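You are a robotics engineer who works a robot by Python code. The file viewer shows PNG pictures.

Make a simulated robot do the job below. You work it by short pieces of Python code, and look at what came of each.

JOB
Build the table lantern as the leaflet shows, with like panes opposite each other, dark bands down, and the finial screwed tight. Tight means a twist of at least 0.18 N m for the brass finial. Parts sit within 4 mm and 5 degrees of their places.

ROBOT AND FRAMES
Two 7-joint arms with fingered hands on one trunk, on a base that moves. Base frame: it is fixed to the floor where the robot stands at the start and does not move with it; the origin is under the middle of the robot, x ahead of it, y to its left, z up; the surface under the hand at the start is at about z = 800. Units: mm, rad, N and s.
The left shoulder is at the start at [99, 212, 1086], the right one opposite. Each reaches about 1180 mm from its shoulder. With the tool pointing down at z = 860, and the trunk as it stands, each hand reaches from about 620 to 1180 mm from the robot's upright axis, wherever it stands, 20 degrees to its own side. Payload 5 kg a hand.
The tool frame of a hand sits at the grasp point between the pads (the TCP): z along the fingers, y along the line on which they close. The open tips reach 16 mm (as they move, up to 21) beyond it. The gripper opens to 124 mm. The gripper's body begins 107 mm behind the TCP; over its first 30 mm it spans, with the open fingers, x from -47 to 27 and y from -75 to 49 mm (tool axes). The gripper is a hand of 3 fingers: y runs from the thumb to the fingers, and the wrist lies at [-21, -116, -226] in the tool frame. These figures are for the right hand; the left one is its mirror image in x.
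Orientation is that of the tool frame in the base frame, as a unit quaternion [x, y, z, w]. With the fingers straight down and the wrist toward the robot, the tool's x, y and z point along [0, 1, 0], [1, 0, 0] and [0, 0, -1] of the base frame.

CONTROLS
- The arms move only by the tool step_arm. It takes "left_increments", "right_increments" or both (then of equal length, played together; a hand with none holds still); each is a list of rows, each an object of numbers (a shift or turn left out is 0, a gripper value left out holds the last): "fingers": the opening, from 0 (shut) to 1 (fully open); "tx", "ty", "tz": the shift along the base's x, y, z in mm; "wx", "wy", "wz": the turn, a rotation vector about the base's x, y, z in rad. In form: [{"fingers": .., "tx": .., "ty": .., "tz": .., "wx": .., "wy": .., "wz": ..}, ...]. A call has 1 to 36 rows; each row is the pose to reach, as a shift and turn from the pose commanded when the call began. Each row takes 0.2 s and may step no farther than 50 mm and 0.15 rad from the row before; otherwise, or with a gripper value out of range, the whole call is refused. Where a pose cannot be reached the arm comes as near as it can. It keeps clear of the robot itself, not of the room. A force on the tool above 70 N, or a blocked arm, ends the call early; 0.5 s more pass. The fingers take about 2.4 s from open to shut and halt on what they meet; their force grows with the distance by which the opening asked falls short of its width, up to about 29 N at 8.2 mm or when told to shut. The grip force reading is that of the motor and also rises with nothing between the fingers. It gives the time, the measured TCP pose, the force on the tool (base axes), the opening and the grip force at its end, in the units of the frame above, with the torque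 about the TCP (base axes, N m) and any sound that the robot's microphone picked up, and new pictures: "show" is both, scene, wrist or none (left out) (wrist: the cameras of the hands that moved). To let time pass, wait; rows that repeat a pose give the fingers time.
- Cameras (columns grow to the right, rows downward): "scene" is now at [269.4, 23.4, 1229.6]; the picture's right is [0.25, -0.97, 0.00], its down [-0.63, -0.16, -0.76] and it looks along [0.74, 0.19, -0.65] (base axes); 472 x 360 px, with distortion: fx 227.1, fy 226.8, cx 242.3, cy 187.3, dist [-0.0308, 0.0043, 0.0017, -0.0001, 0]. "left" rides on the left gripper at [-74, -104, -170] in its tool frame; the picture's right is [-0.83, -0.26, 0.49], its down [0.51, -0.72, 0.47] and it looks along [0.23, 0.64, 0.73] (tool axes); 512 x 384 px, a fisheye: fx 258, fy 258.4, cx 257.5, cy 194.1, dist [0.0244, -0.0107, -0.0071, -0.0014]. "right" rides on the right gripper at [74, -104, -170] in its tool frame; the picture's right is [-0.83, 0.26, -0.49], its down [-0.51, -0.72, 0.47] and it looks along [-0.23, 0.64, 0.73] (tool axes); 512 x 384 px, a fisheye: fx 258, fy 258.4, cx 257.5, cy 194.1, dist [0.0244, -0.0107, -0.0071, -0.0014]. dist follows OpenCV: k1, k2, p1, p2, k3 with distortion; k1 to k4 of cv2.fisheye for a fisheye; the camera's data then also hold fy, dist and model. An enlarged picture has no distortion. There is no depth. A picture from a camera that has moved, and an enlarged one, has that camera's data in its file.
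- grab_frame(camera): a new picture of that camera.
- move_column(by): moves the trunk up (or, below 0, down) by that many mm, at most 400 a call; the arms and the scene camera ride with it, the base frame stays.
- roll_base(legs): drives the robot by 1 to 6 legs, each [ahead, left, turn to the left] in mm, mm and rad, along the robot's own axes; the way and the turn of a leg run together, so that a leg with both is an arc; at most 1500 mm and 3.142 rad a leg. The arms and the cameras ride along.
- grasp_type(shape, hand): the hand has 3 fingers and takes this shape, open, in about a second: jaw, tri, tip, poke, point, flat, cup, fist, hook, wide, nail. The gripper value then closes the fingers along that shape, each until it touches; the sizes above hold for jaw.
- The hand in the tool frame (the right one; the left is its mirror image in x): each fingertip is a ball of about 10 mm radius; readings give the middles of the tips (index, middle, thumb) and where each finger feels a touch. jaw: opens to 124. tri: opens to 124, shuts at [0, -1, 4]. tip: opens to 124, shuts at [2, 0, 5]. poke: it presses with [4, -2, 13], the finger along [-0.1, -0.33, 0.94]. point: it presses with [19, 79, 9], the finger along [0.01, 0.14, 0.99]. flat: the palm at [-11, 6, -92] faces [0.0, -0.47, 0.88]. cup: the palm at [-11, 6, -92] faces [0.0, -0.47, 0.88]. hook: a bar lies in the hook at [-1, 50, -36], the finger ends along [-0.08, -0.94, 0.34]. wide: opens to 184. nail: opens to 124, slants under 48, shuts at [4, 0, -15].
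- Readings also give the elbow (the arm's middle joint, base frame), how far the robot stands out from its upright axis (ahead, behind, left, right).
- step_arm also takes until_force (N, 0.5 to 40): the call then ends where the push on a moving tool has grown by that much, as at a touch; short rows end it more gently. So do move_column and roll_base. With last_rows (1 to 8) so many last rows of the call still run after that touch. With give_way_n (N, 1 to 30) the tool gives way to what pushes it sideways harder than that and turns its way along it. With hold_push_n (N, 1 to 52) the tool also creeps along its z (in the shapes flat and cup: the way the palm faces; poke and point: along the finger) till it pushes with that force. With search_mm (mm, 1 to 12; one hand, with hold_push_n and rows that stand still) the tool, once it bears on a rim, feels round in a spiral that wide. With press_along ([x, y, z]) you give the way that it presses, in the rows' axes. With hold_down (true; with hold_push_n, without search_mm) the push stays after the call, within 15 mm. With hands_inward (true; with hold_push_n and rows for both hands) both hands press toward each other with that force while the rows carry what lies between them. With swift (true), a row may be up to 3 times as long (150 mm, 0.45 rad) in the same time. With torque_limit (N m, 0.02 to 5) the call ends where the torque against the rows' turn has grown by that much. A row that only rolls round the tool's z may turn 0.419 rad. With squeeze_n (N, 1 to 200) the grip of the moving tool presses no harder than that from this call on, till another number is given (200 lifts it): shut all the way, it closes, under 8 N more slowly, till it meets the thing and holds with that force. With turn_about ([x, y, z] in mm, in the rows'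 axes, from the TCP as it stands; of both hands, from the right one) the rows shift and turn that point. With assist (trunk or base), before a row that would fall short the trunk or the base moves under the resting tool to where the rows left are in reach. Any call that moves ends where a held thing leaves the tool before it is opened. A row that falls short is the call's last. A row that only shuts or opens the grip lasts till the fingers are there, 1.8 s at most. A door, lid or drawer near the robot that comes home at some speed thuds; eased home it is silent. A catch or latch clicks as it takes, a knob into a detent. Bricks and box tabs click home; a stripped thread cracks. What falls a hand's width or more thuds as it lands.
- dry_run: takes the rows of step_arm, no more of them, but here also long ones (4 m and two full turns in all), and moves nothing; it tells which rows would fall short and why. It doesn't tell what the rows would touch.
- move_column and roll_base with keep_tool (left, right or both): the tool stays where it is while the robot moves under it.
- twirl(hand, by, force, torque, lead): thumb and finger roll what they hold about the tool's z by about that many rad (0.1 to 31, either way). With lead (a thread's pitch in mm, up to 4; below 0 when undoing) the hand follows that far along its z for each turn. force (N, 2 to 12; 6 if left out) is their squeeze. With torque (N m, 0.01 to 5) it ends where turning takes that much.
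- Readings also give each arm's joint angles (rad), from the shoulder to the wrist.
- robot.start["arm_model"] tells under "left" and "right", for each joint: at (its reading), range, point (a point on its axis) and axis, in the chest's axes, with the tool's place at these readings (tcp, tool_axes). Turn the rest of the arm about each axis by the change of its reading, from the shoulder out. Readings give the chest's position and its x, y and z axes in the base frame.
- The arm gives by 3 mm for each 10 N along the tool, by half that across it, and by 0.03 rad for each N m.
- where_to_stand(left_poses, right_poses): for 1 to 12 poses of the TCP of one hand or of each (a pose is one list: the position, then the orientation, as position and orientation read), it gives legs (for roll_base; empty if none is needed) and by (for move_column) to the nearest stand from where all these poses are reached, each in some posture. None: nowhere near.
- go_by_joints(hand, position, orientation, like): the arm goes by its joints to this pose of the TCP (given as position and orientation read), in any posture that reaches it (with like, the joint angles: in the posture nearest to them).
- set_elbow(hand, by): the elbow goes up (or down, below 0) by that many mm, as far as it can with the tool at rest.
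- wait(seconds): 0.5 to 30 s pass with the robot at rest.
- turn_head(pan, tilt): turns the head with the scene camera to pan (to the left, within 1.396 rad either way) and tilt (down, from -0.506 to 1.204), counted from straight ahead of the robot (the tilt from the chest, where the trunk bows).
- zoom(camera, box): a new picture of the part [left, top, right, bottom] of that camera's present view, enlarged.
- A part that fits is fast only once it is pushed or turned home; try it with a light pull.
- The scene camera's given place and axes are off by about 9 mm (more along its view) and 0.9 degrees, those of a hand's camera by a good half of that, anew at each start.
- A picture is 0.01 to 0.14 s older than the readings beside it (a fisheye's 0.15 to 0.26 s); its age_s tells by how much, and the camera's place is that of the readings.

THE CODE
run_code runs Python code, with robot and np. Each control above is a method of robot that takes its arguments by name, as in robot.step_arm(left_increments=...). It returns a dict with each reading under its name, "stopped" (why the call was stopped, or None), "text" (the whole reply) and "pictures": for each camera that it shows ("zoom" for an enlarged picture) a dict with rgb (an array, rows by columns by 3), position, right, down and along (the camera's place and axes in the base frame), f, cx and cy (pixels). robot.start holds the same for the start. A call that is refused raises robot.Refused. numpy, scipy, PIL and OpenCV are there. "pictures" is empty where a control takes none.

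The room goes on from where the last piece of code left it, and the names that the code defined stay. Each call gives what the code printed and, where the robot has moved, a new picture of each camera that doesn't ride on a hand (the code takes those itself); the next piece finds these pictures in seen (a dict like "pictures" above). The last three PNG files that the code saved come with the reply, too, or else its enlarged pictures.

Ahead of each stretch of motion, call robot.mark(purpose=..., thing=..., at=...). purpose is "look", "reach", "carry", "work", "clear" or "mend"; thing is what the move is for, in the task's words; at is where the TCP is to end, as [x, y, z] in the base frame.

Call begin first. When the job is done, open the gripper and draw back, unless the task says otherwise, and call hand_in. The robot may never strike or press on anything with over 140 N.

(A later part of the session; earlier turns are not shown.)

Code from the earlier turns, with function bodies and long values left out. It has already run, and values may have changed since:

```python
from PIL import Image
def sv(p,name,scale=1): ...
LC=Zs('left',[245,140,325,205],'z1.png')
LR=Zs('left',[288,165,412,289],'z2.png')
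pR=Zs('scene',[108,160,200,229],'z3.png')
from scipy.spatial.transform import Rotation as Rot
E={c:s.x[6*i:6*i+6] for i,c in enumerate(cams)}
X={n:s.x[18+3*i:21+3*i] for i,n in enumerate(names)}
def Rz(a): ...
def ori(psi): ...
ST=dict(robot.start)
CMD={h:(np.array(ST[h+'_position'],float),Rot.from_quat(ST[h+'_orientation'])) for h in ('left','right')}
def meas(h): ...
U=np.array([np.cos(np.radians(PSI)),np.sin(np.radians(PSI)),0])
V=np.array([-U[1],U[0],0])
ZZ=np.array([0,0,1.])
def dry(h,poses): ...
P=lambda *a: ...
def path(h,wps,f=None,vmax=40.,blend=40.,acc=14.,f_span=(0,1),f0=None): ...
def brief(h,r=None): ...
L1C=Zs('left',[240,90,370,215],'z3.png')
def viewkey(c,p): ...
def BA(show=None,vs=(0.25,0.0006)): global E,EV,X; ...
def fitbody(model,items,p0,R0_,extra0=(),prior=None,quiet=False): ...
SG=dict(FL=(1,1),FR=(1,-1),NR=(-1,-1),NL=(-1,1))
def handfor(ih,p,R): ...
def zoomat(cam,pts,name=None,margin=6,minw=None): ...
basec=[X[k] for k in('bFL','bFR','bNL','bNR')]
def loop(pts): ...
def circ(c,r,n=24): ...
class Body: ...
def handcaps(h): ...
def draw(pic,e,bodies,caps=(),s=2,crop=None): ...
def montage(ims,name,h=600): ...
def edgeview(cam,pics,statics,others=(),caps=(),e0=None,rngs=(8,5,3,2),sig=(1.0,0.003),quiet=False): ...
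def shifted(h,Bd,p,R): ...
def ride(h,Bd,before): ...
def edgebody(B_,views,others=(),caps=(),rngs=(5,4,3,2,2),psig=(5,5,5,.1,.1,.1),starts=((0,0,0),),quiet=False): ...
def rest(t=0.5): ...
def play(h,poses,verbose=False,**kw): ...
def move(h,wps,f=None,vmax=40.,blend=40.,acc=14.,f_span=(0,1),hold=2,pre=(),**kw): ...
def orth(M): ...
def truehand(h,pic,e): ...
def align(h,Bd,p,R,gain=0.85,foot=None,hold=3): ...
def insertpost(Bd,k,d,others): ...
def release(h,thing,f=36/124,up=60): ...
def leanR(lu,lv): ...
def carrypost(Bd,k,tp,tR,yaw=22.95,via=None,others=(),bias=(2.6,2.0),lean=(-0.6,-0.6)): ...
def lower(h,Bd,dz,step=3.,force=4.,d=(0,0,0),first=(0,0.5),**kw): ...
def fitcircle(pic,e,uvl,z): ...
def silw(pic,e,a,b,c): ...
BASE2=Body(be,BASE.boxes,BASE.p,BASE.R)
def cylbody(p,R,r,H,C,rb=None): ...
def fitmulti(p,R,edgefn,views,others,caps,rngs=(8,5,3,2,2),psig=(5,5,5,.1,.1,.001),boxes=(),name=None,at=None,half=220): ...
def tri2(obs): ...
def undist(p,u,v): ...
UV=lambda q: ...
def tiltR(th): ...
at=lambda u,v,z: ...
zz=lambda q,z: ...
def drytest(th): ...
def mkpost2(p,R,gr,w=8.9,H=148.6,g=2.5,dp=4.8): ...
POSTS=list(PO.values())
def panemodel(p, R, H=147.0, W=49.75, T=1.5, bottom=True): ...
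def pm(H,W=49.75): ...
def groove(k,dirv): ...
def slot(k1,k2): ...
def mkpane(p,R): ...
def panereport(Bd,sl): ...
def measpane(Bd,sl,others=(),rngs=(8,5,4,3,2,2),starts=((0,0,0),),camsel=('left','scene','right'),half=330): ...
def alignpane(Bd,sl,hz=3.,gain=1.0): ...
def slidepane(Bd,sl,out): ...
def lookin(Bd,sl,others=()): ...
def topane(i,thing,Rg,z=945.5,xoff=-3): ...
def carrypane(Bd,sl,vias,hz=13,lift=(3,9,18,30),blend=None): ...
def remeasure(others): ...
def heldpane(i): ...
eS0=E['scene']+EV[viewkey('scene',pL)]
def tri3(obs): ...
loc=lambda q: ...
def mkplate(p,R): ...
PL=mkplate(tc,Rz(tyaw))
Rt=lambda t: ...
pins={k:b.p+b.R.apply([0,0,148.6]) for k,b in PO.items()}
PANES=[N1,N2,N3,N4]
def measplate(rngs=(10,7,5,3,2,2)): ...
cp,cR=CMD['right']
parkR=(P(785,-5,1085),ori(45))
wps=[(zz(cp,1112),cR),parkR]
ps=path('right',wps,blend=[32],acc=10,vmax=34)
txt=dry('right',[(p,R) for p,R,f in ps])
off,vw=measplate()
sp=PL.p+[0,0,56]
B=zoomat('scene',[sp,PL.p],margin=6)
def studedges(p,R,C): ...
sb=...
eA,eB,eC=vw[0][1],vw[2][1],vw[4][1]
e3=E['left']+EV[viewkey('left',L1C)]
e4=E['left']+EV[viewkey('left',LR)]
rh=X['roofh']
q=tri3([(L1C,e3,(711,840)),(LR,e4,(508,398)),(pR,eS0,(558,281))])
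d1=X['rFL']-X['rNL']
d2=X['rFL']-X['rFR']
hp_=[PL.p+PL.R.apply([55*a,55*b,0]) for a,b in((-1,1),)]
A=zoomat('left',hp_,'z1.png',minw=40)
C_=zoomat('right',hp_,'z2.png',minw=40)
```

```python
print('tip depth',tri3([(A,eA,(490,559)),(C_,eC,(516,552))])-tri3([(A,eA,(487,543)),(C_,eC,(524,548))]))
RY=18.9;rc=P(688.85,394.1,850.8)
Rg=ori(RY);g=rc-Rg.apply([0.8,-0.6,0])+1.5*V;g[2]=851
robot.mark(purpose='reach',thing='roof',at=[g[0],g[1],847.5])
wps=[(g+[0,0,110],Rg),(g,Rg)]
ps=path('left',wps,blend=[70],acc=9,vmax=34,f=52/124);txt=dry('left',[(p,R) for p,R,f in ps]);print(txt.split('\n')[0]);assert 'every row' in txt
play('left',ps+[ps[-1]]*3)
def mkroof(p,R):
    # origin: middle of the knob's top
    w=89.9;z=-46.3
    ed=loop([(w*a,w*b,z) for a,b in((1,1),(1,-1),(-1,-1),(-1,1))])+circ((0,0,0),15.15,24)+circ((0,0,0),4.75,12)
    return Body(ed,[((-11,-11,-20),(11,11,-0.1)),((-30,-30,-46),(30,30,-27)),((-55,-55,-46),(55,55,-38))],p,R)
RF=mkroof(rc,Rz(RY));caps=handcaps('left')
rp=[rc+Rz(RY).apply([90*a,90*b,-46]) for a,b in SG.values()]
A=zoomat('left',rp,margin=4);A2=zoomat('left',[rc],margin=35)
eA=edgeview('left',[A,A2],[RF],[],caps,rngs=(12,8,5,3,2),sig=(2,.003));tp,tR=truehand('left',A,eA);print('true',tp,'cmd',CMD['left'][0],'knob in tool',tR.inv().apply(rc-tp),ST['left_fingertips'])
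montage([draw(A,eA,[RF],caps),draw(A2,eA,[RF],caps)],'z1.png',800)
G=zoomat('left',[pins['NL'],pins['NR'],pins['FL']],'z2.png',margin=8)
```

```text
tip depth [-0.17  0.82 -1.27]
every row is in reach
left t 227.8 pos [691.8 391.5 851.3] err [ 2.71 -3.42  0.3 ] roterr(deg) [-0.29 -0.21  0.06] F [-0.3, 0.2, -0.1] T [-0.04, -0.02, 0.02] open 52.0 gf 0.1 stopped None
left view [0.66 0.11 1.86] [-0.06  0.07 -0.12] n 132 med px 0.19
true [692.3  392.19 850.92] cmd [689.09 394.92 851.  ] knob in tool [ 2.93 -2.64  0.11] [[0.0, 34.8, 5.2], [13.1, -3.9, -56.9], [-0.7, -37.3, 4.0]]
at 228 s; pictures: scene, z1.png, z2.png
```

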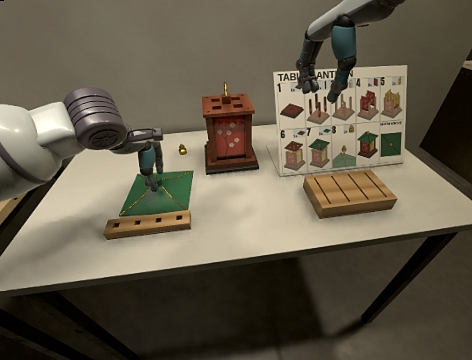

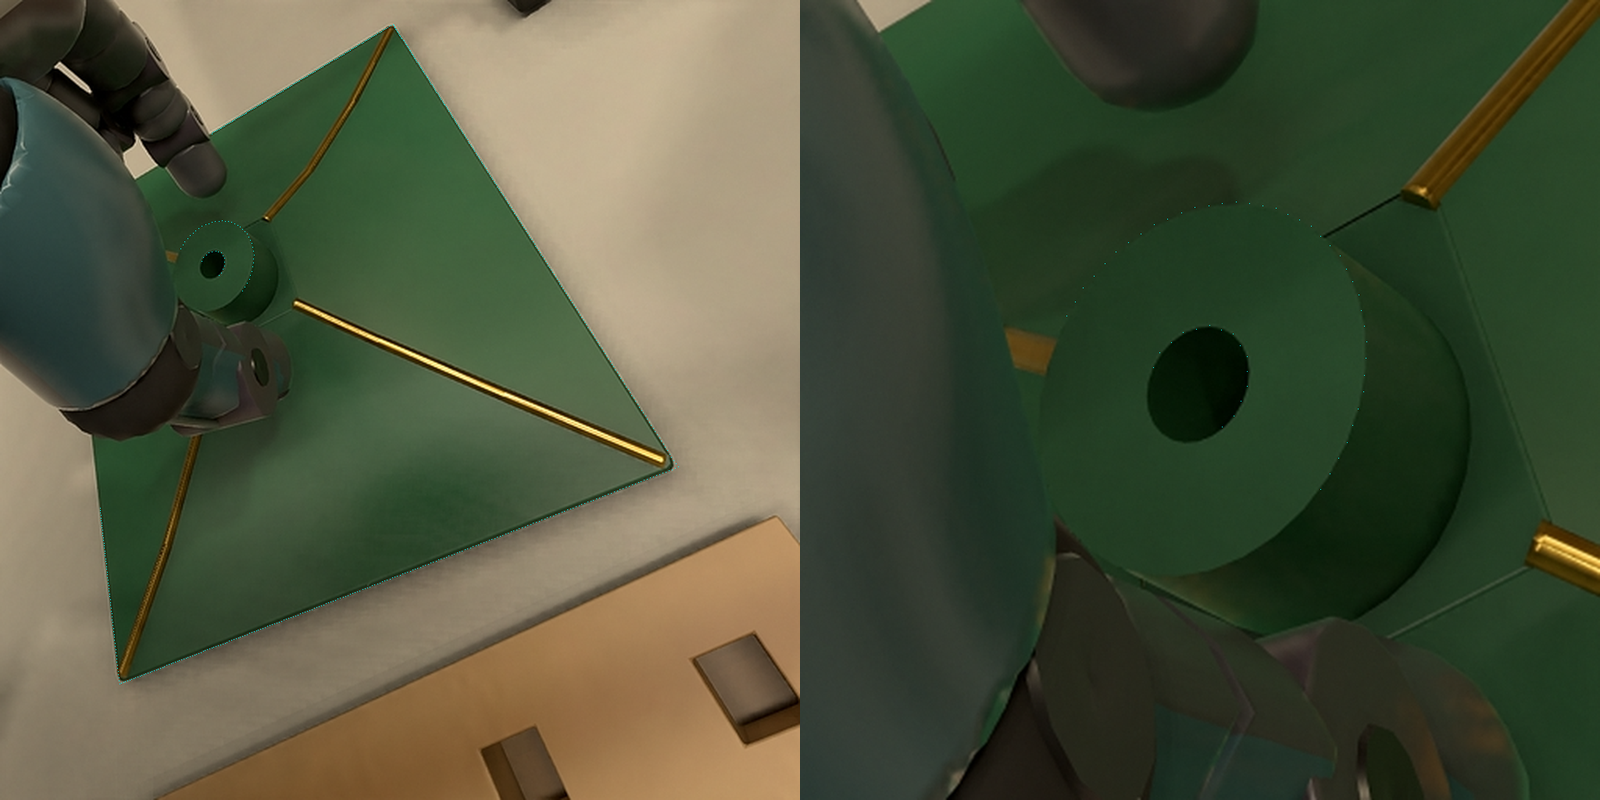

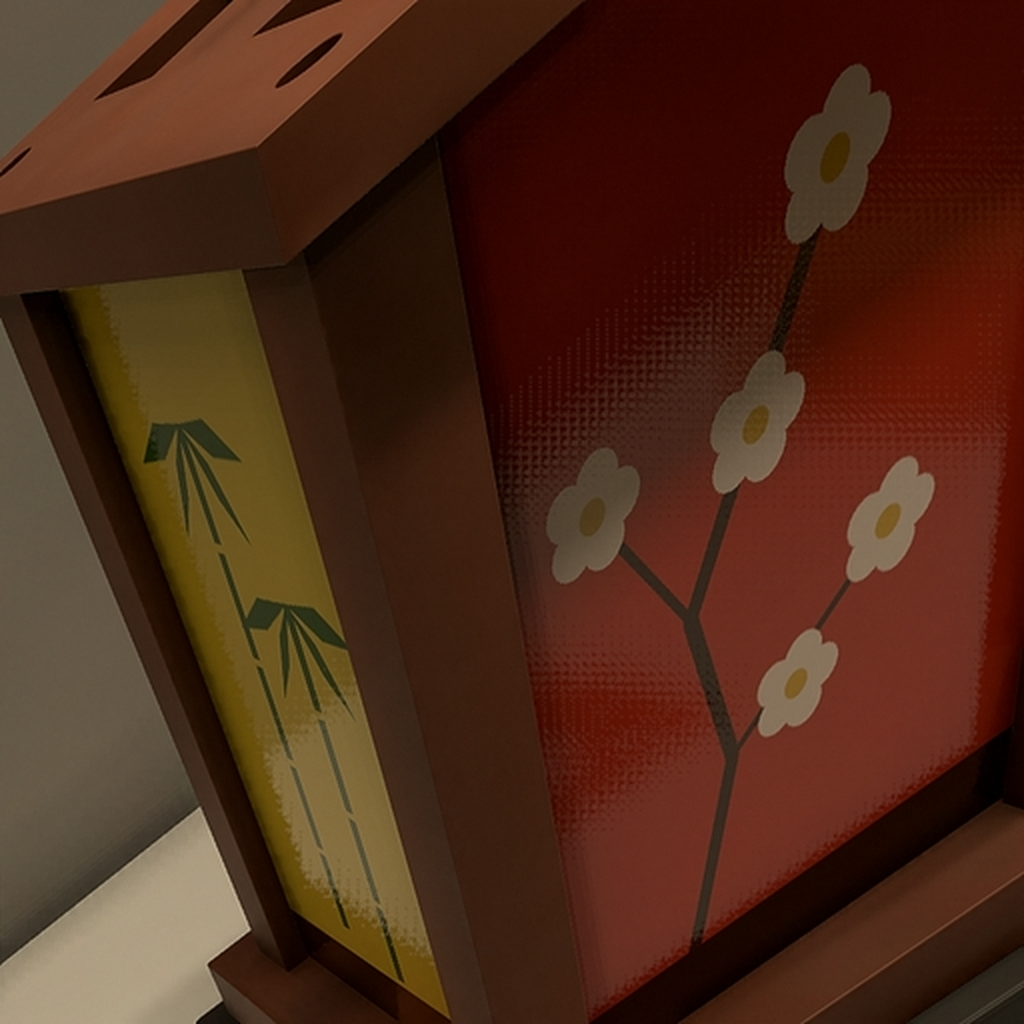

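```python
cp,cR=CMD['left'];g=cp+Rg.apply([1.9,-2.0,0])-3.3*ZZ
play('left',[(cp+(g-cp)*0.6,cR,46/124),(g,cR,41/124)]+[(g,cR,0.0)]*3,squeeze_n=10);print(ST['left_fingertips'])
caps=handcaps('left')
A=zoomat('left',rp,margin=4);A2=zoomat('left',[rc],margin=35)
eA=edgeview('left',[A,A2],[RF],[],caps,rngs=(8,5,3,2),sig=(2,.003));tp,tR=truehand('left',A,eA);print('true',tp,'cmd',CMD['left'][0],'knob in tool',tR.inv().apply(rc-tp))
montage([draw(A,eA,[RF],caps),draw(A2,eA,[RF],caps)],'z1.png',500)
```

```text
left_touch: [[-0.3, 13.9, 5.0], -, [1.2, -15.2, 3.3]]
left t 230.5 pos [687.  393.4 848.7] err [ 0.41 -2.67  1.  ] roterr(deg) [-0.29 -0.21  0.06] F [0.2, -0.6, 1.1] T [0.0, -0.01, -0.03] open 26.8 gf 10.1 stopped None
[[-1.8, 20.2, 4.9], [13.3, -3.7, -67.5], [-0.4, -24.0, 2.4]]
left view [-1.08 -0.22  3.06] [-0.06  0.03 -0.13] n 134 med px 0.22
true [689.62 393.94 847.25] cmd [686.59 396.07 847.7 ] knob in tool [ 0.39 -0.67 -3.56]
at 231 s; pictures: scene, z1.png
```

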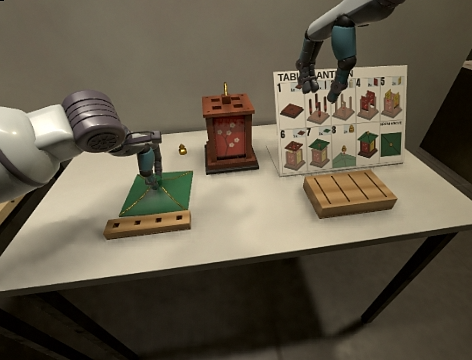

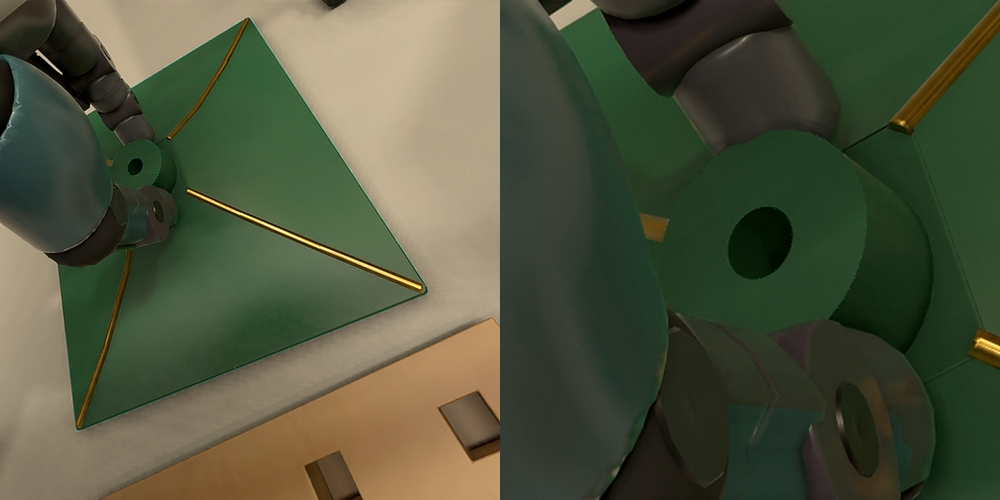

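```python
robot.mark(purpose='carry',thing='roof',at=at(0,0,1042).tolist())
b4=meas('left');cp,cR=CMD['left']
r=move('left',[(cp+[0,0,45],cR)],vmax=16,acc=5,hold=3);print(ST['left_fingertips'],ST.get('left_mean force'))
ride('left',RF,b4);caps=handcaps('left')
rp=[RF.p+RF.R.apply([90*a,90*b,-46]) for a,b in SG.values()]
A=zoomat('left',rp,margin=4);A2=zoomat('left',[RF.p],margin=35);B=zoomat('scene',rp+[RF.p],margin=4)
edgebody(RF,[(A,eA),(A2,eA),(B,E['scene'])],[],caps,rngs=(14,10,7,5,3,2))
montage([draw(A,eA,[RF],caps),draw(A2,eA,[RF],caps),draw(B,E['scene'],[RF],caps)],'z1.png',560)
```

```text
left_touch: [[1.2, 13.7, 5.4], -, [1.4, -14.7, 3.9]]
left t 232.4 pos [686.3 393.5 893.6] err [-0.29 -2.57  0.9 ] roterr(deg) [-0.35  0.11  0.06] F [0.0, -0.2, -3.1] T [0.01, 0.02, -0.01] open 23.7 gf 9.5 stopped None
[[-1.8, 20.2, 4.9], [12.0, -3.5, -71.5], [0.2, -22.6, 3.3]] [0.07, 0.45, -2.06]
pos [688.75 394.96 895.09] sd [0.09 0.1  0.16] yaw 21.58 lean U,V [2.68 0.23] sd [0.09 0.11 0.08] n [114, 18, 95] med 0.29
at 232 s; pictures: scene, z1.png
```

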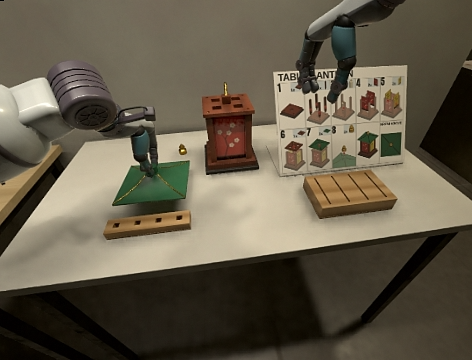

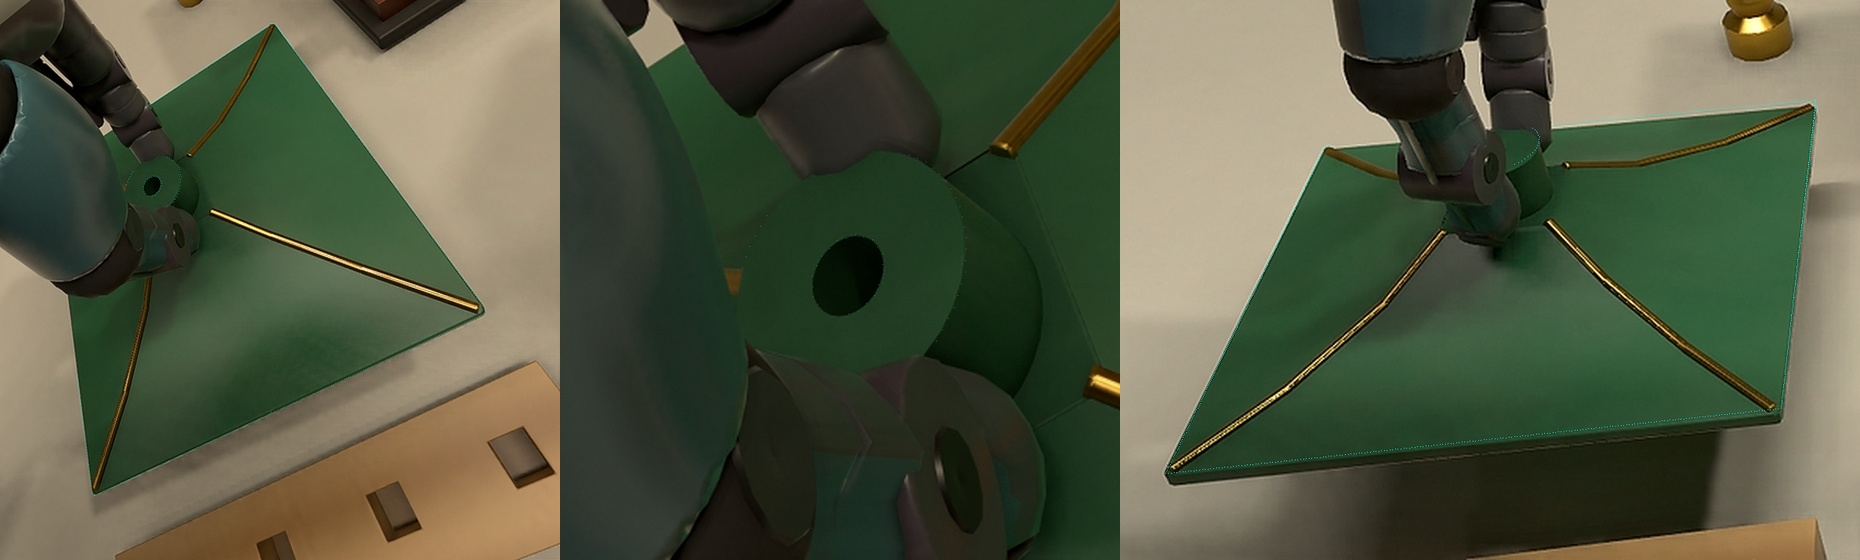

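```python
rest(2.0);brief('left');print(ST['left_fingertips'],ST['left_touch'])
A=zoomat('left',rp,margin=4);A2=zoomat('left',[RF.p],margin=35);B=zoomat('scene',rp+[RF.p],margin=4)
edgebody(RF,[(A,eA),(A2,eA),(B,E['scene'])],[],caps,rngs=(10,7,5,3,2))
montage([draw(A,eA,[RF],caps),draw(A2,eA,[RF],caps),draw(B,E['scene'],[RF],caps)],'z1.png',560)
```

```text
left t 234.4 pos [686.2 393.6 893.5] err [-0.39 -2.47  0.8 ] roterr(deg) [-0.35  0.11  0.06] F [-0.3, 0.9, -3.2] T [0.04, -0.02, 0.0] open 21.1 gf 9.9 stopped None
[[-2.0, 20.7, 5.3], [12.0, -3.5, -71.5], [0.6, -23.6, 4.2]] [[0.3, 13.5, 4.7], None, [0.5, -15.3, 4.0]]
pos [689.21 395.16 894.07] sd [0.09 0.1  0.16] yaw 22.79 lean U,V [2.04 0.48] sd [0.08 0.12 0.07] n [114, 19, 122] med 0.36
at 234 s; pictures: scene, z1.png
```

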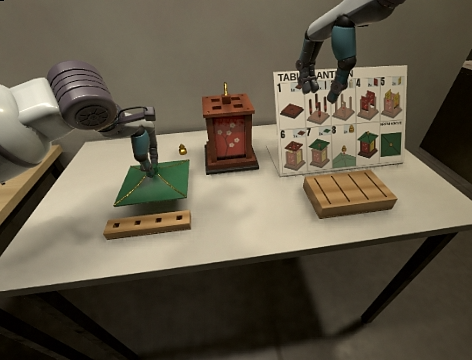

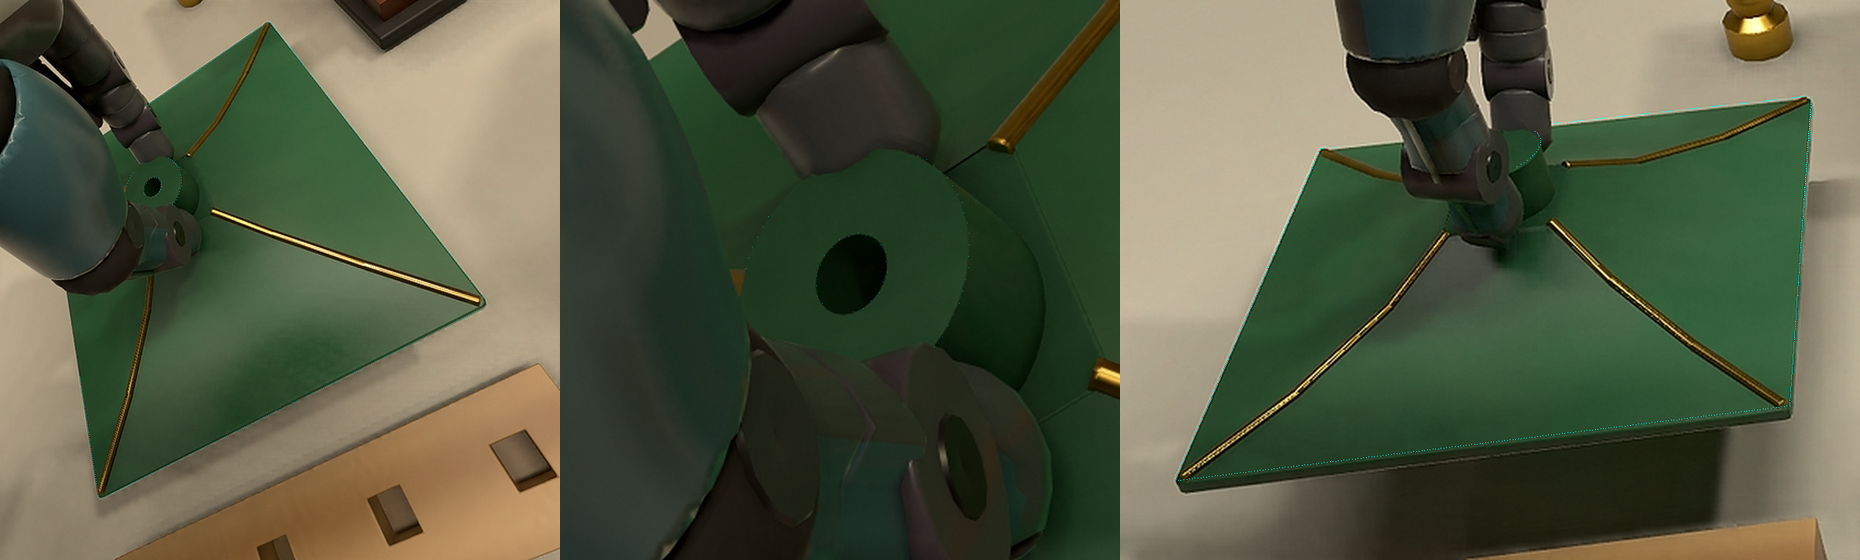

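```python
old=A2
rest(2.0);brief('left');print(ST['left_fingertips'],ST['left_touch'])
A=zoomat('left',rp,margin=4);A2=zoomat('left',[RF.p],margin=35);B=zoomat('scene',rp+[RF.p],margin=4)
edgebody(RF,[(A,eA),(A2,eA),(B,E['scene'])],[],caps,rngs=(10,7,5,3,2))
S_=zoomat('scene',[RF.p+[0,0,20]],minw=50)
montage([draw(A2,eA,[RF],caps),draw(B,E['scene'],[RF],caps),Image.fromarray(S_['rgb'])],'z1.png',560)
```

```text
left t 236.4 pos [686.2 393.6 893.5] err [-0.39 -2.47  0.8 ] roterr(deg) [-0.35  0.11  0.06] F [1.5, 0.6, -2.1] T [0.02, -0.02, 0.01] open 21.1 gf 10.2 stopped None
[[-2.0, 20.7, 5.3], [12.0, -3.5, -71.5], [0.6, -23.6, 4.2]] [[0.2, 14.1, 4.7], None, [0.7, -15.2, 3.8]]
pos [689.2  395.16 893.99] sd [0.09 0.1  0.16] yaw 22.78 lean U,V [2.02 0.45] sd [0.08 0.12 0.07] n [114, 19, 127] med 0.41
at 236 s; pictures: scene
```

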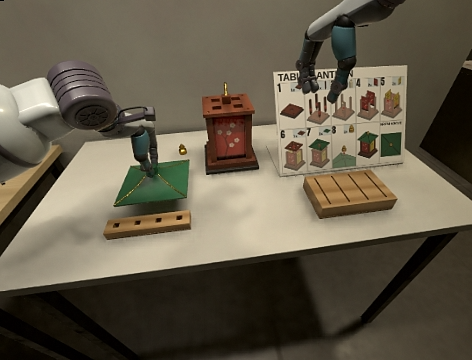

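```python
ax=zz(sb,0);RYAW=23.1
tp,tR=truehand('left',A,eA);ih=(tR.inv().apply(RF.p-tp),tR.inv()*RF.R)
hp,hR=handfor(ih,zz(ax,1109)+1.0*V,Rz(RYAW));cp,cR=CMD['left']
ps=path('left',[(zz(cp+(hp-cp)*0.1,hp[2]+12),cR),(hp+[0,0,10],hR),(hp,hR)],blend=[110,9],vmax=28,acc=6)
txt=dry('left',[(p,R) for p,R,f in ps]);print(txt.split('\n')[0]);assert 'every row' in txt
print(np.array([UV(p+R.apply(ih[0])) for p,R,f in ps]).round(0).tolist())
play('left',ps+[ps[-1]]*3);print(ST['left_fingertips'])
RF.p=zz(ax,1109);RF.R=Rz(RYAW)
eA=E['left']+P(0.2,0.3,1.6,0,0,0)
def mkroof2(p,R):
    b=mkroof(p,R);b.boxes=b.boxes+[((-89,-89,-48.5),(89,89,-46.6))];return b
RF=mkroof2(RF.p,RF.R)
def measroof(rngs=(12,8,5,3,2,2),camsel=('left','scene','right')):
    caps=handcaps('right')+handcaps('left');vw=[]
    rp=[RF.p+RF.R.apply([90*a,90*b,-46]) for a,b in SG.values()]
    for cam in camsel:
        pics=[zoomat(cam,rp+basec+[RF.p],margin=4),zoomat(cam,rp+[RF.p,PL.p],margin=3)]
        try: e=edgeview(cam,pics,[BASE2,PL]+POSTS,[RF]+PANES,caps,sig=(1.2,0.002) if cam!='scene' else (0.5,0.001),e0={'left':eA,'right':eC,'scene':eB}[cam])
        except Exception as ex: print(cam,'no reference');e={'left':eA,'right':eC,'scene':eB}[cam]
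        vw+=[(p,e) for p in pics]
    edgebody(RF,[v for v in vw[2:]],[],caps,rngs=rngs)
    o=UV(RF.p+RF.R.apply([0,0,-25]))-UV(ax);print('hole foot off the stud axis U,V,z',o)
    montage([draw(p,e,[RF,PL]+POSTS+[Body(circ((0,0,0),.1,3),b.boxes,b.p,b.R) for b in PANES],caps) for p,e in vw[1::2]],'z1.png',600)
    return o,vw
o,vw=measroof()
```

```text
every row is in reach
[[-136.0, 224.0, 900.0], [-135.0, 223.0, 911.0], [-134.0, 221.0, 929.0], [-133.0, 219.0, 951.0], [-131.0, 217.0, 978.0], [-130.0, 214.0, 1004.0], [-128.0, 211.0, 1030.0], [-124.0, 204.0, 1056.0], [-117.0, 193.0, 1079.0], [-107.0, 177.0, 1098.0], [-95.0, 157.0, 1111.0], [-82.0, 135.0, 1118.0], [-68.0, 112.0, 1120.0], [-54.0, 89.0, 1120.0], [-41.0, 67.0, 1120.0], [-28.0, 46.0, 1119.0], [-18.0, 29.0, 1119.0], [-10.0, 15.0, 1119.0], [-3.0, 5.0, 1119.0], [-1.0, 1.0, 1113.0], [-1.0, 0.0, 1109.0]]
left_touch: [[1.1, 14.1, 4.8], -, [2.0, -14.1, 4.2]]
left t 241.3 pos [ 899.5  240.9 1107.3] err [ 0.5  -1.23  0.09] roterr(deg) [-0.46 -0.2   0.01] F [-0.5, 0.1, -2.8] T [-0.01, 0.01, -0.01] open 21.1 gf 9.8 stopped None
[[-2.0, 20.7, 5.3], [12.0, -3.5, -71.5], [0.6, -23.6, 4.2]]
left view [0.37 0.72 0.05] [-0.05  0.01 -0.03] n 180 med px 0.24
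scene view [-0.09  0.14  0.  ] [0.02 0.   0.02] n 1266 med px 0.26
right view [ 0.21 -0.79 -0.5 ] [0.06 0.09 0.1 ] n 1086 med px 0.25
pos [ 896.67  241.96 1108.3 ] sd [0.26 0.17 0.12] yaw 22.46 lean U,V [-0.07  0.45] sd [0.07 0.07 0.09] n [121, 118, 123, 120] med 0.74
hole foot off the stud axis U,V,z [  -2.37    0.38 1083.3 ]
at 241 s; pictures: scene, z1.png
```

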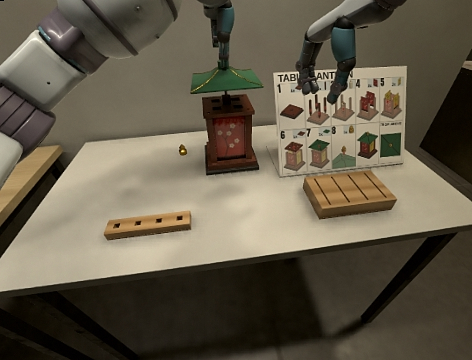

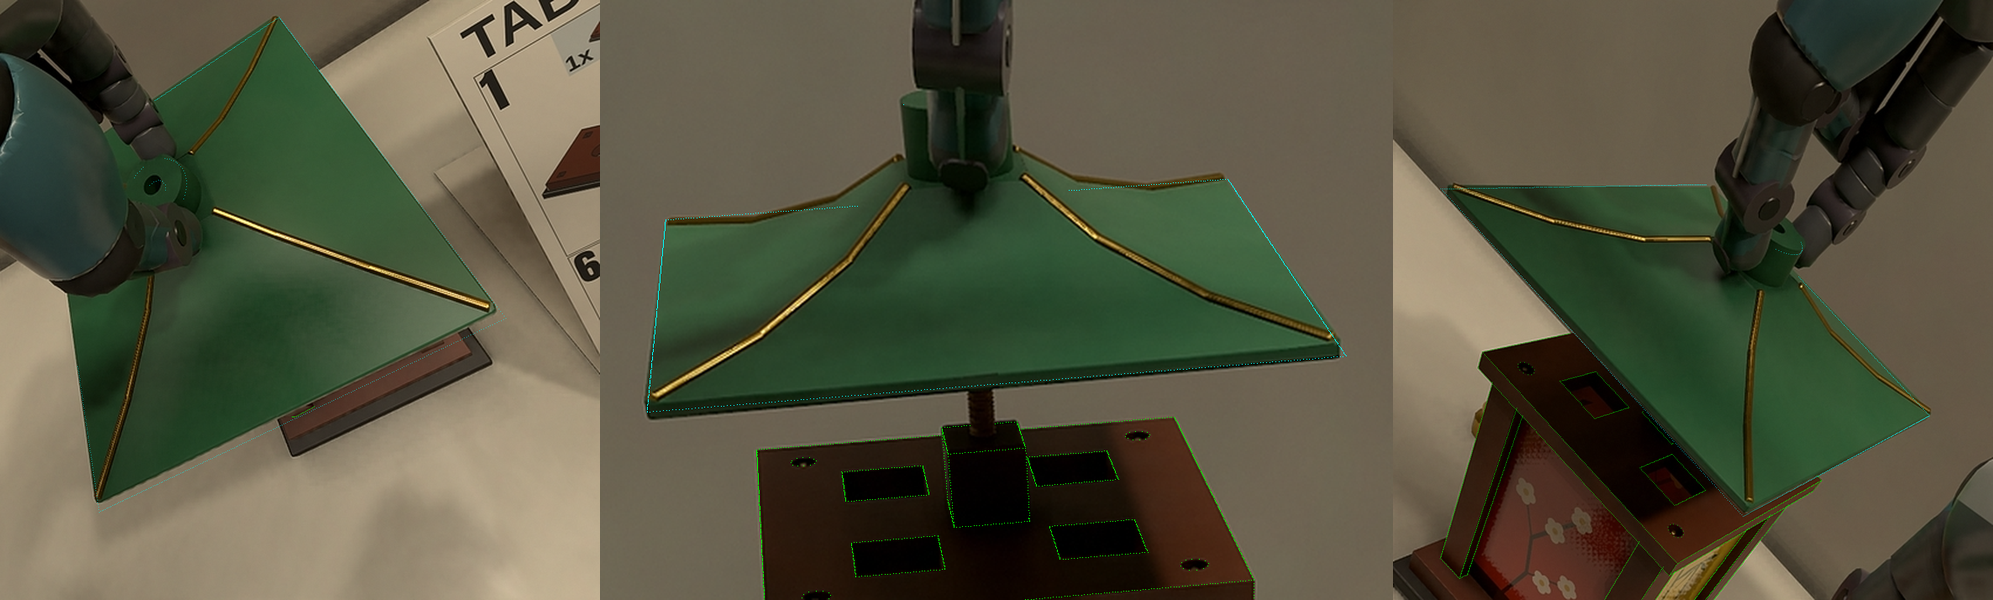

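```python
sv(vw[1][0],'z1.png',2);sv(vw[3][0],'z2.png',2);sv(vw[5][0],'z3.png',2)
```

```text
at 241 s; pictures: z1.png, z2.png, z3.png
```

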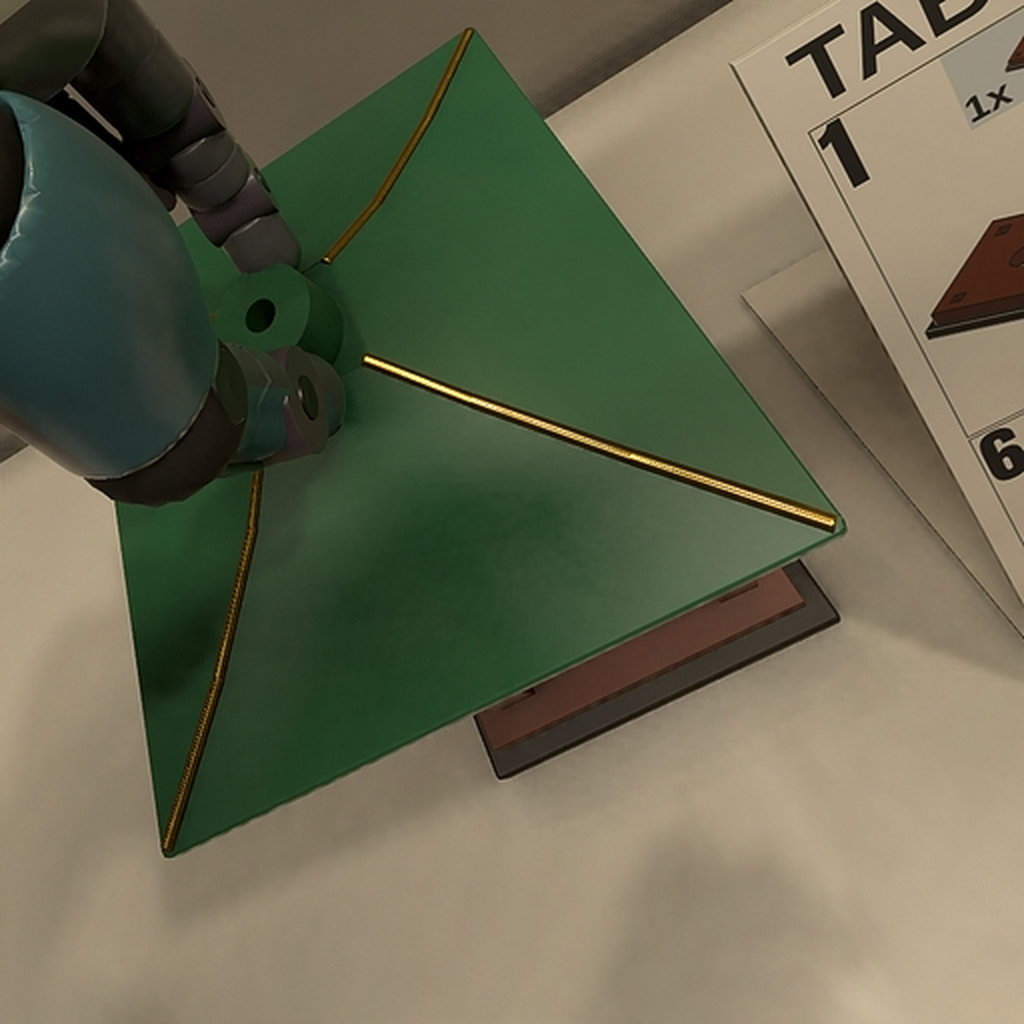

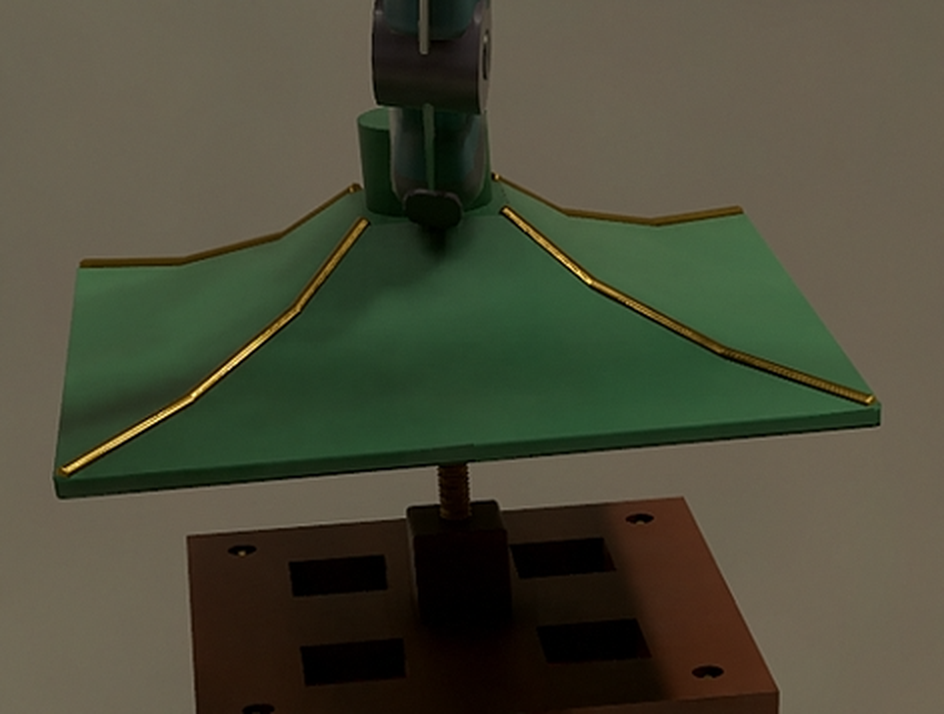

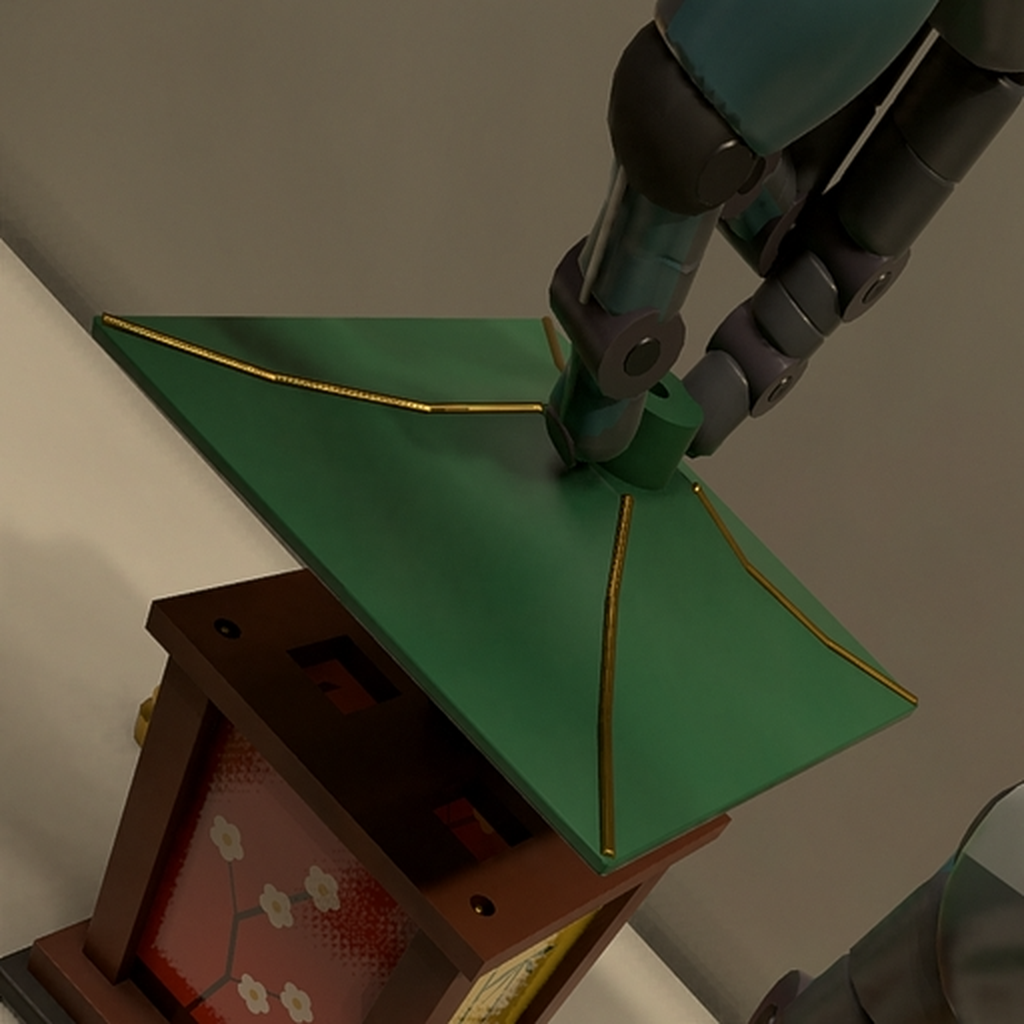

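```python
def roofm(ao=87.,zo=-43.,ai=17.,zi=-16.5,ak=62.,zk=-40.,am=38.,zm=-31.):
    M={'c':P(0,0,0)}
    for k,(a,b) in SG.items():
        M['o'+k]=P(a*ao,b*ao,zo);M['i'+k]=P(a*ai,b*ai,zi);M['k'+k]=P(a*ak,b*ak,zk);M['m'+k]=P(a*am,b*am,zm)
    return M
dL=dict(c=(260,315),oFR=(469,31),oNR=(834,524),oNL=(168,851),iFR=(327,262),iNR=(364,359),kFR=(428,120),mFR=(381,200))
dS=dict(oNL=(63,472),oNR=(873,401),oFL=(80,264),oFR=(741,210),iNL=(364,221),iNR=(503,210),iFL=(357,187),iFR=(495,177),kNL=(191,400),mNL=(298,309),kNR=(722,350),mNR=(589,282),kFL=(184,262),mFL=(282,236),kFR=(654,221),mFR=(566,212))
dR_=dict(oNL=(104,318),oNR=(608,854),oFR=(916,702),oFL=(547,318),iNR=(627,497),iFR=(696,487),kNL=(272,376),mNL=(429,408),kFR=(828,643),mFR=(747,564))
rp_,rR_,rex=fitbody(roofm,[(vw[3][0],vw[3][1],dS),(vw[5][0],vw[5][1],dR_)],RF.p,RF.R,extra0=(87,-43,17,-16.5,62,-40,38,-31),prior=lambda x:np.array([(x[9]+16.3)/0.2]))
print(UV(rp_+rR_.apply([0,0,-25]))-UV(ax))
rp_,rR_,rex=fitbody(roofm,[(vw[1][0],vw[1][1],dL),(vw[3][0],vw[3][1],dS),(vw[5][0],vw[5][1],dR_)],RF.p,RF.R,extra0=(87,-43,17,-16.5,62,-40,38,-31))
print(UV(rp_+rR_.apply([0,0,-25]))-UV(ax))
print('plate by the same two views:');PLb=mkplate(PL.p,PL.R);PLb.edges=PL.edges
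edgebody(PLb,vw[2:],[RF]+PANES,handcaps('left'),rngs=(4,3,2));print(UV(PLb.p),UV(PL.p))
```

```text
pos [ 899.37  244.09 1107.53] sd [0.18 0.1  0.23] yaw 22.32 axis tilt(deg) U,V [0.82 1.09] sd [0.05 0.05 0.05] extra [ 88.07 -44.02  16.32 -16.3   60.34 -39.14  34.3  -29.12] max res px 2.78
[   0.55    1.02 1082.54]
pos [ 899.23  243.96 1108.95] sd [0.1  0.07 0.42] yaw 22.36 axis tilt(deg) U,V [0.83 1.06] sd [0.05 0.04 0.04] extra [ 87.97 -45.42  16.35 -17.68  60.28 -40.51  34.44 -30.5 ] max res px 3.39
[   0.37    0.96 1083.95]
plate by the same two views:
pos [899.1  242.65 995.12] sd [0.13 0.07 0.07] yaw 23.18 lean U,V [0.1  0.02] sd [0.06 0.06 0.06] n [504, 429, 275, 278] med 0.25
[ -0.59  -0.35 995.12] [ -0.65  -0.36 995.16]
at 241 s; pictures: none, as the robot has not moved
```

```python
RM=roofm(*rex)
def ridgeedges(p,R,C):
    ed=[];c=R.inv().apply(C-p)
    for k in SG:
        pts=[RM[s+k] for s in 'imko']
        for a,b in zip(pts[:-1],pts[1:]):
            n=np.cross(b-a,c-a);n/=np.linalg.norm(n)
            for s in (-1,1): ed.append((a+(b-a)*.05+s*1.15*n,b-(b-a)*.05+s*1.15*n))
    return ed+circ((0,0,0),15.15,24)+circ((0,0,0),4.75,12)
axis=zz((sb+PL.p)/2,0)
def measroof(rngs=(6,4,3,2,2),name='z1.png'):
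    caps=handcaps('right')+handcaps('left');vw=[]
    rp=[RF.p+RF.R.apply([90*a,90*b,-46]) for a,b in SG.values()]
    for cam in ('left','scene','right'):
        pics=[zoomat(cam,rp+basec+[RF.p],margin=4),zoomat(cam,rp+[RF.p,PL.p],margin=3)]
        e=edgeview(cam,pics,[BASE2,PL]+POSTS,[RF]+PANES,caps,sig=(1.2,0.002) if cam!='scene' else (0.5,0.001),e0={'left':eA,'right':eC,'scene':eB}[cam])
        vw+=[(pics[1],e)]
    RF.p,RF.R=fitmulti(RF.p,RF.R,ridgeedges,vw,[],caps,rngs=rngs,psig=(5,5,5,.1,.1,.1),boxes=[((-11,-11,-20),(11,11,-.1))],name=name,at=RF.p-[0,0,25],half=330)
    o=UV(RF.p+RF.R.apply([0,0,-25]))-UV(axis);print('hole foot off the stud axis U,V,z',o);return o,vw
RF.p,RF.R=rp_,rR_;eA,eB,eC=vw[0][1],vw[2][1],vw[4][1]
o,vw=measroof(name=None)
tgt=zz(axis,1087)
hp,hR=shifted('left',RF,tgt,Rz(23.15));cp,cR=CMD['left'];dR=(hR*cR.inv()).as_rotvec()
rows=[(P(*(cp+(hp-cp)*t)[:2],cp[2]+(hp[2]-cp[2])*s),Rot.from_rotvec(dR*t)*cR,None) for t,s in ((.5,.08),(1,.22),(1,.42),(1,.62),(1,.8),(1,.93),(1,1),(1,1),(1,1),(1,1))]
play('left',rows,until_force=2.5)
RF.p=tgt+[0,0,CMD['left'][0][2]-hp[2]];RF.R=Rz(23.15)
o,vw=measroof()
```

```text
left view [0.37 0.71 0.04] [-0.05  0.01 -0.03] n 174 med px 0.23
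scene view [-0.11  0.15  0.  ] [ 0.02 -0.    0.03] n 1272 med px 0.26
right view [ 0.22 -0.82 -0.51] [0.06 0.1  0.1 ] n 1096 med px 0.25
pos [ 899.07  243.88 1108.86] sd [0.12 0.09 0.06] yaw 22.79 lean U,V [0.78 0.99] sd [0.06 0.04 0.07] n [268, 374, 295] med 0.49
hole foot off the stud axis U,V,z [   0.2     0.85 1083.87]
left_touch: [[0.6, 14.6, 4.5], -, [1.0, -13.9, 4.5]]
left t 243.5 pos [ 899.1  238.6 1085.5] err [ 0.07 -2.18  0.21] roterr(deg) [-0.51 -0.01  0.18] F [-0.2, 0.7, -2.1] T [0.03, 0.0, -0.01] open 21.4 gf 9.9 stopped None
left view [-0.18 -0.17  0.65] [ 0.02 -0.03 -0.02] n 171 med px 0.22
scene view [-0.02  0.06  0.01] [ 0.    0.01 -0.  ] n 994 med px 0.26
right view [ 0.09 -1.04 -0.  ] [0.05 0.09 0.11] n 826 med px 0.27
pos [ 900.25  242.03 1086.53] sd [0.12 0.1  0.07] yaw 23.51 lean U,V [0.49 0.85] sd [0.06 0.05 0.08] n [266, 372, 294] med 0.48
hole foot off the stud axis U,V,z [   0.69   -1.25 1061.53]
at 244 s; pictures: scene, z1.png
```

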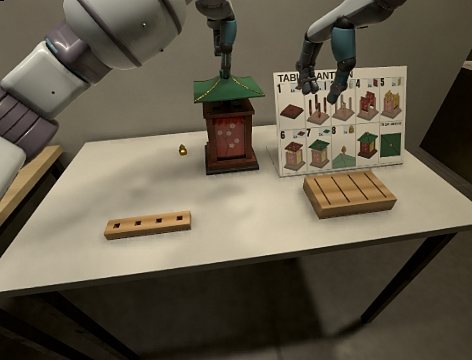

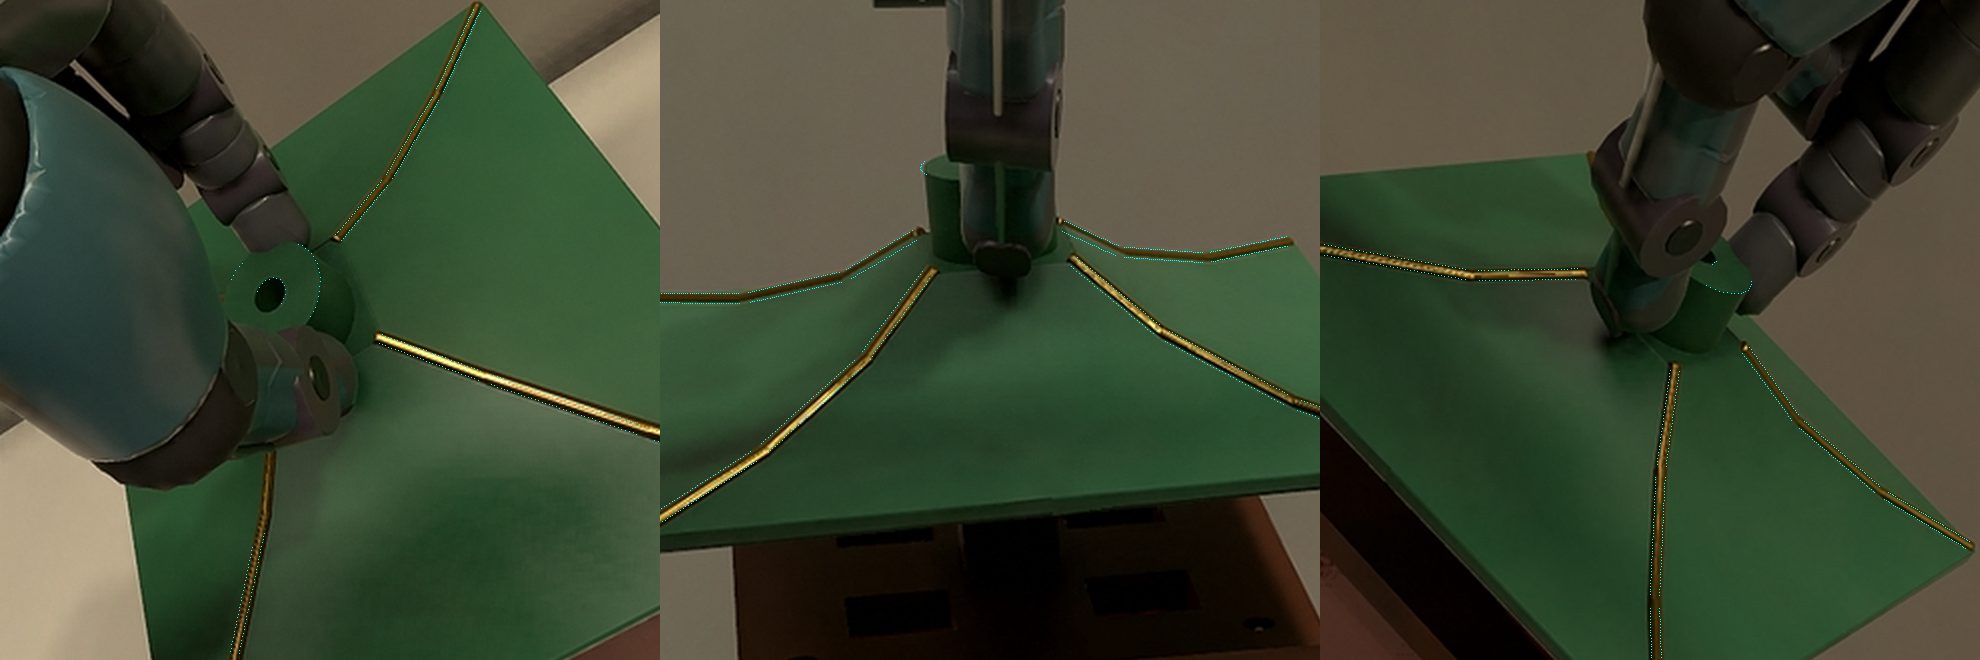

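```python
eA,eB,eC=[v[1] for v in vw]
z0=CMD['left'][0][2];d=-0.6*U+1.1*V
r=lower('left',None,52,d=d,step=2.5,force=2.5,first=(0.5,1.5))
RF.p=RF.p+d+[0,0,CMD['left'][0][2]-z0]
rest(0.5);brief('left');print(ST['left_mean force'])
o,vw=measroof(rngs=(9,6,4,3,2,2))
```

```text
left t 246.3 pos [ 898.6  238.3 1066.6] err [ 0.55 -3.26  0.01] roterr(deg) [-0.48 -0.17  0.17] F [-0.3, 0.2, 0.0] T [-0.02, 0.01, 0.0] open 6.7 gf 0.0 stopped stopped in row 12 (left hand): the held thing left the tool; the commanded pose is now the measured one
went down 18.9
left t 247.0 pos [ 898.6  238.4 1066.4] err [ 0.55 -3.16 -0.19] roterr(deg) [-0.48 -0.17  0.17] F [-0.3, -0.2, 0.4] T [0.0, -0.02, -0.01] open 0.0 gf 10.0 stopped None
[0.18, -0.27, 0.18]
left view [ 0.38  0.18 -0.29] [-0.03  0.01 -0.03] n 71 med px 0.2
scene view [0.11 0.25 0.55] [-0.05  0.    0.  ] n 456 med px 0.59
right view [-0.21 -1.63  1.06] [-0.01  0.08  0.08] n 527 med px 0.52
pos [ 894.77  239.29 1067.62] sd [0.46 0.65 0.41] yaw 24.4 lean U,V [ 3.82 -1.13] sd [0.43 0.21 0.26] n [85, 23, 59] med 0.83
hole foot off the stud axis U,V,z [  -6.88   -0.78 1042.68]
at 247 s; pictures: scene, z1.png
```

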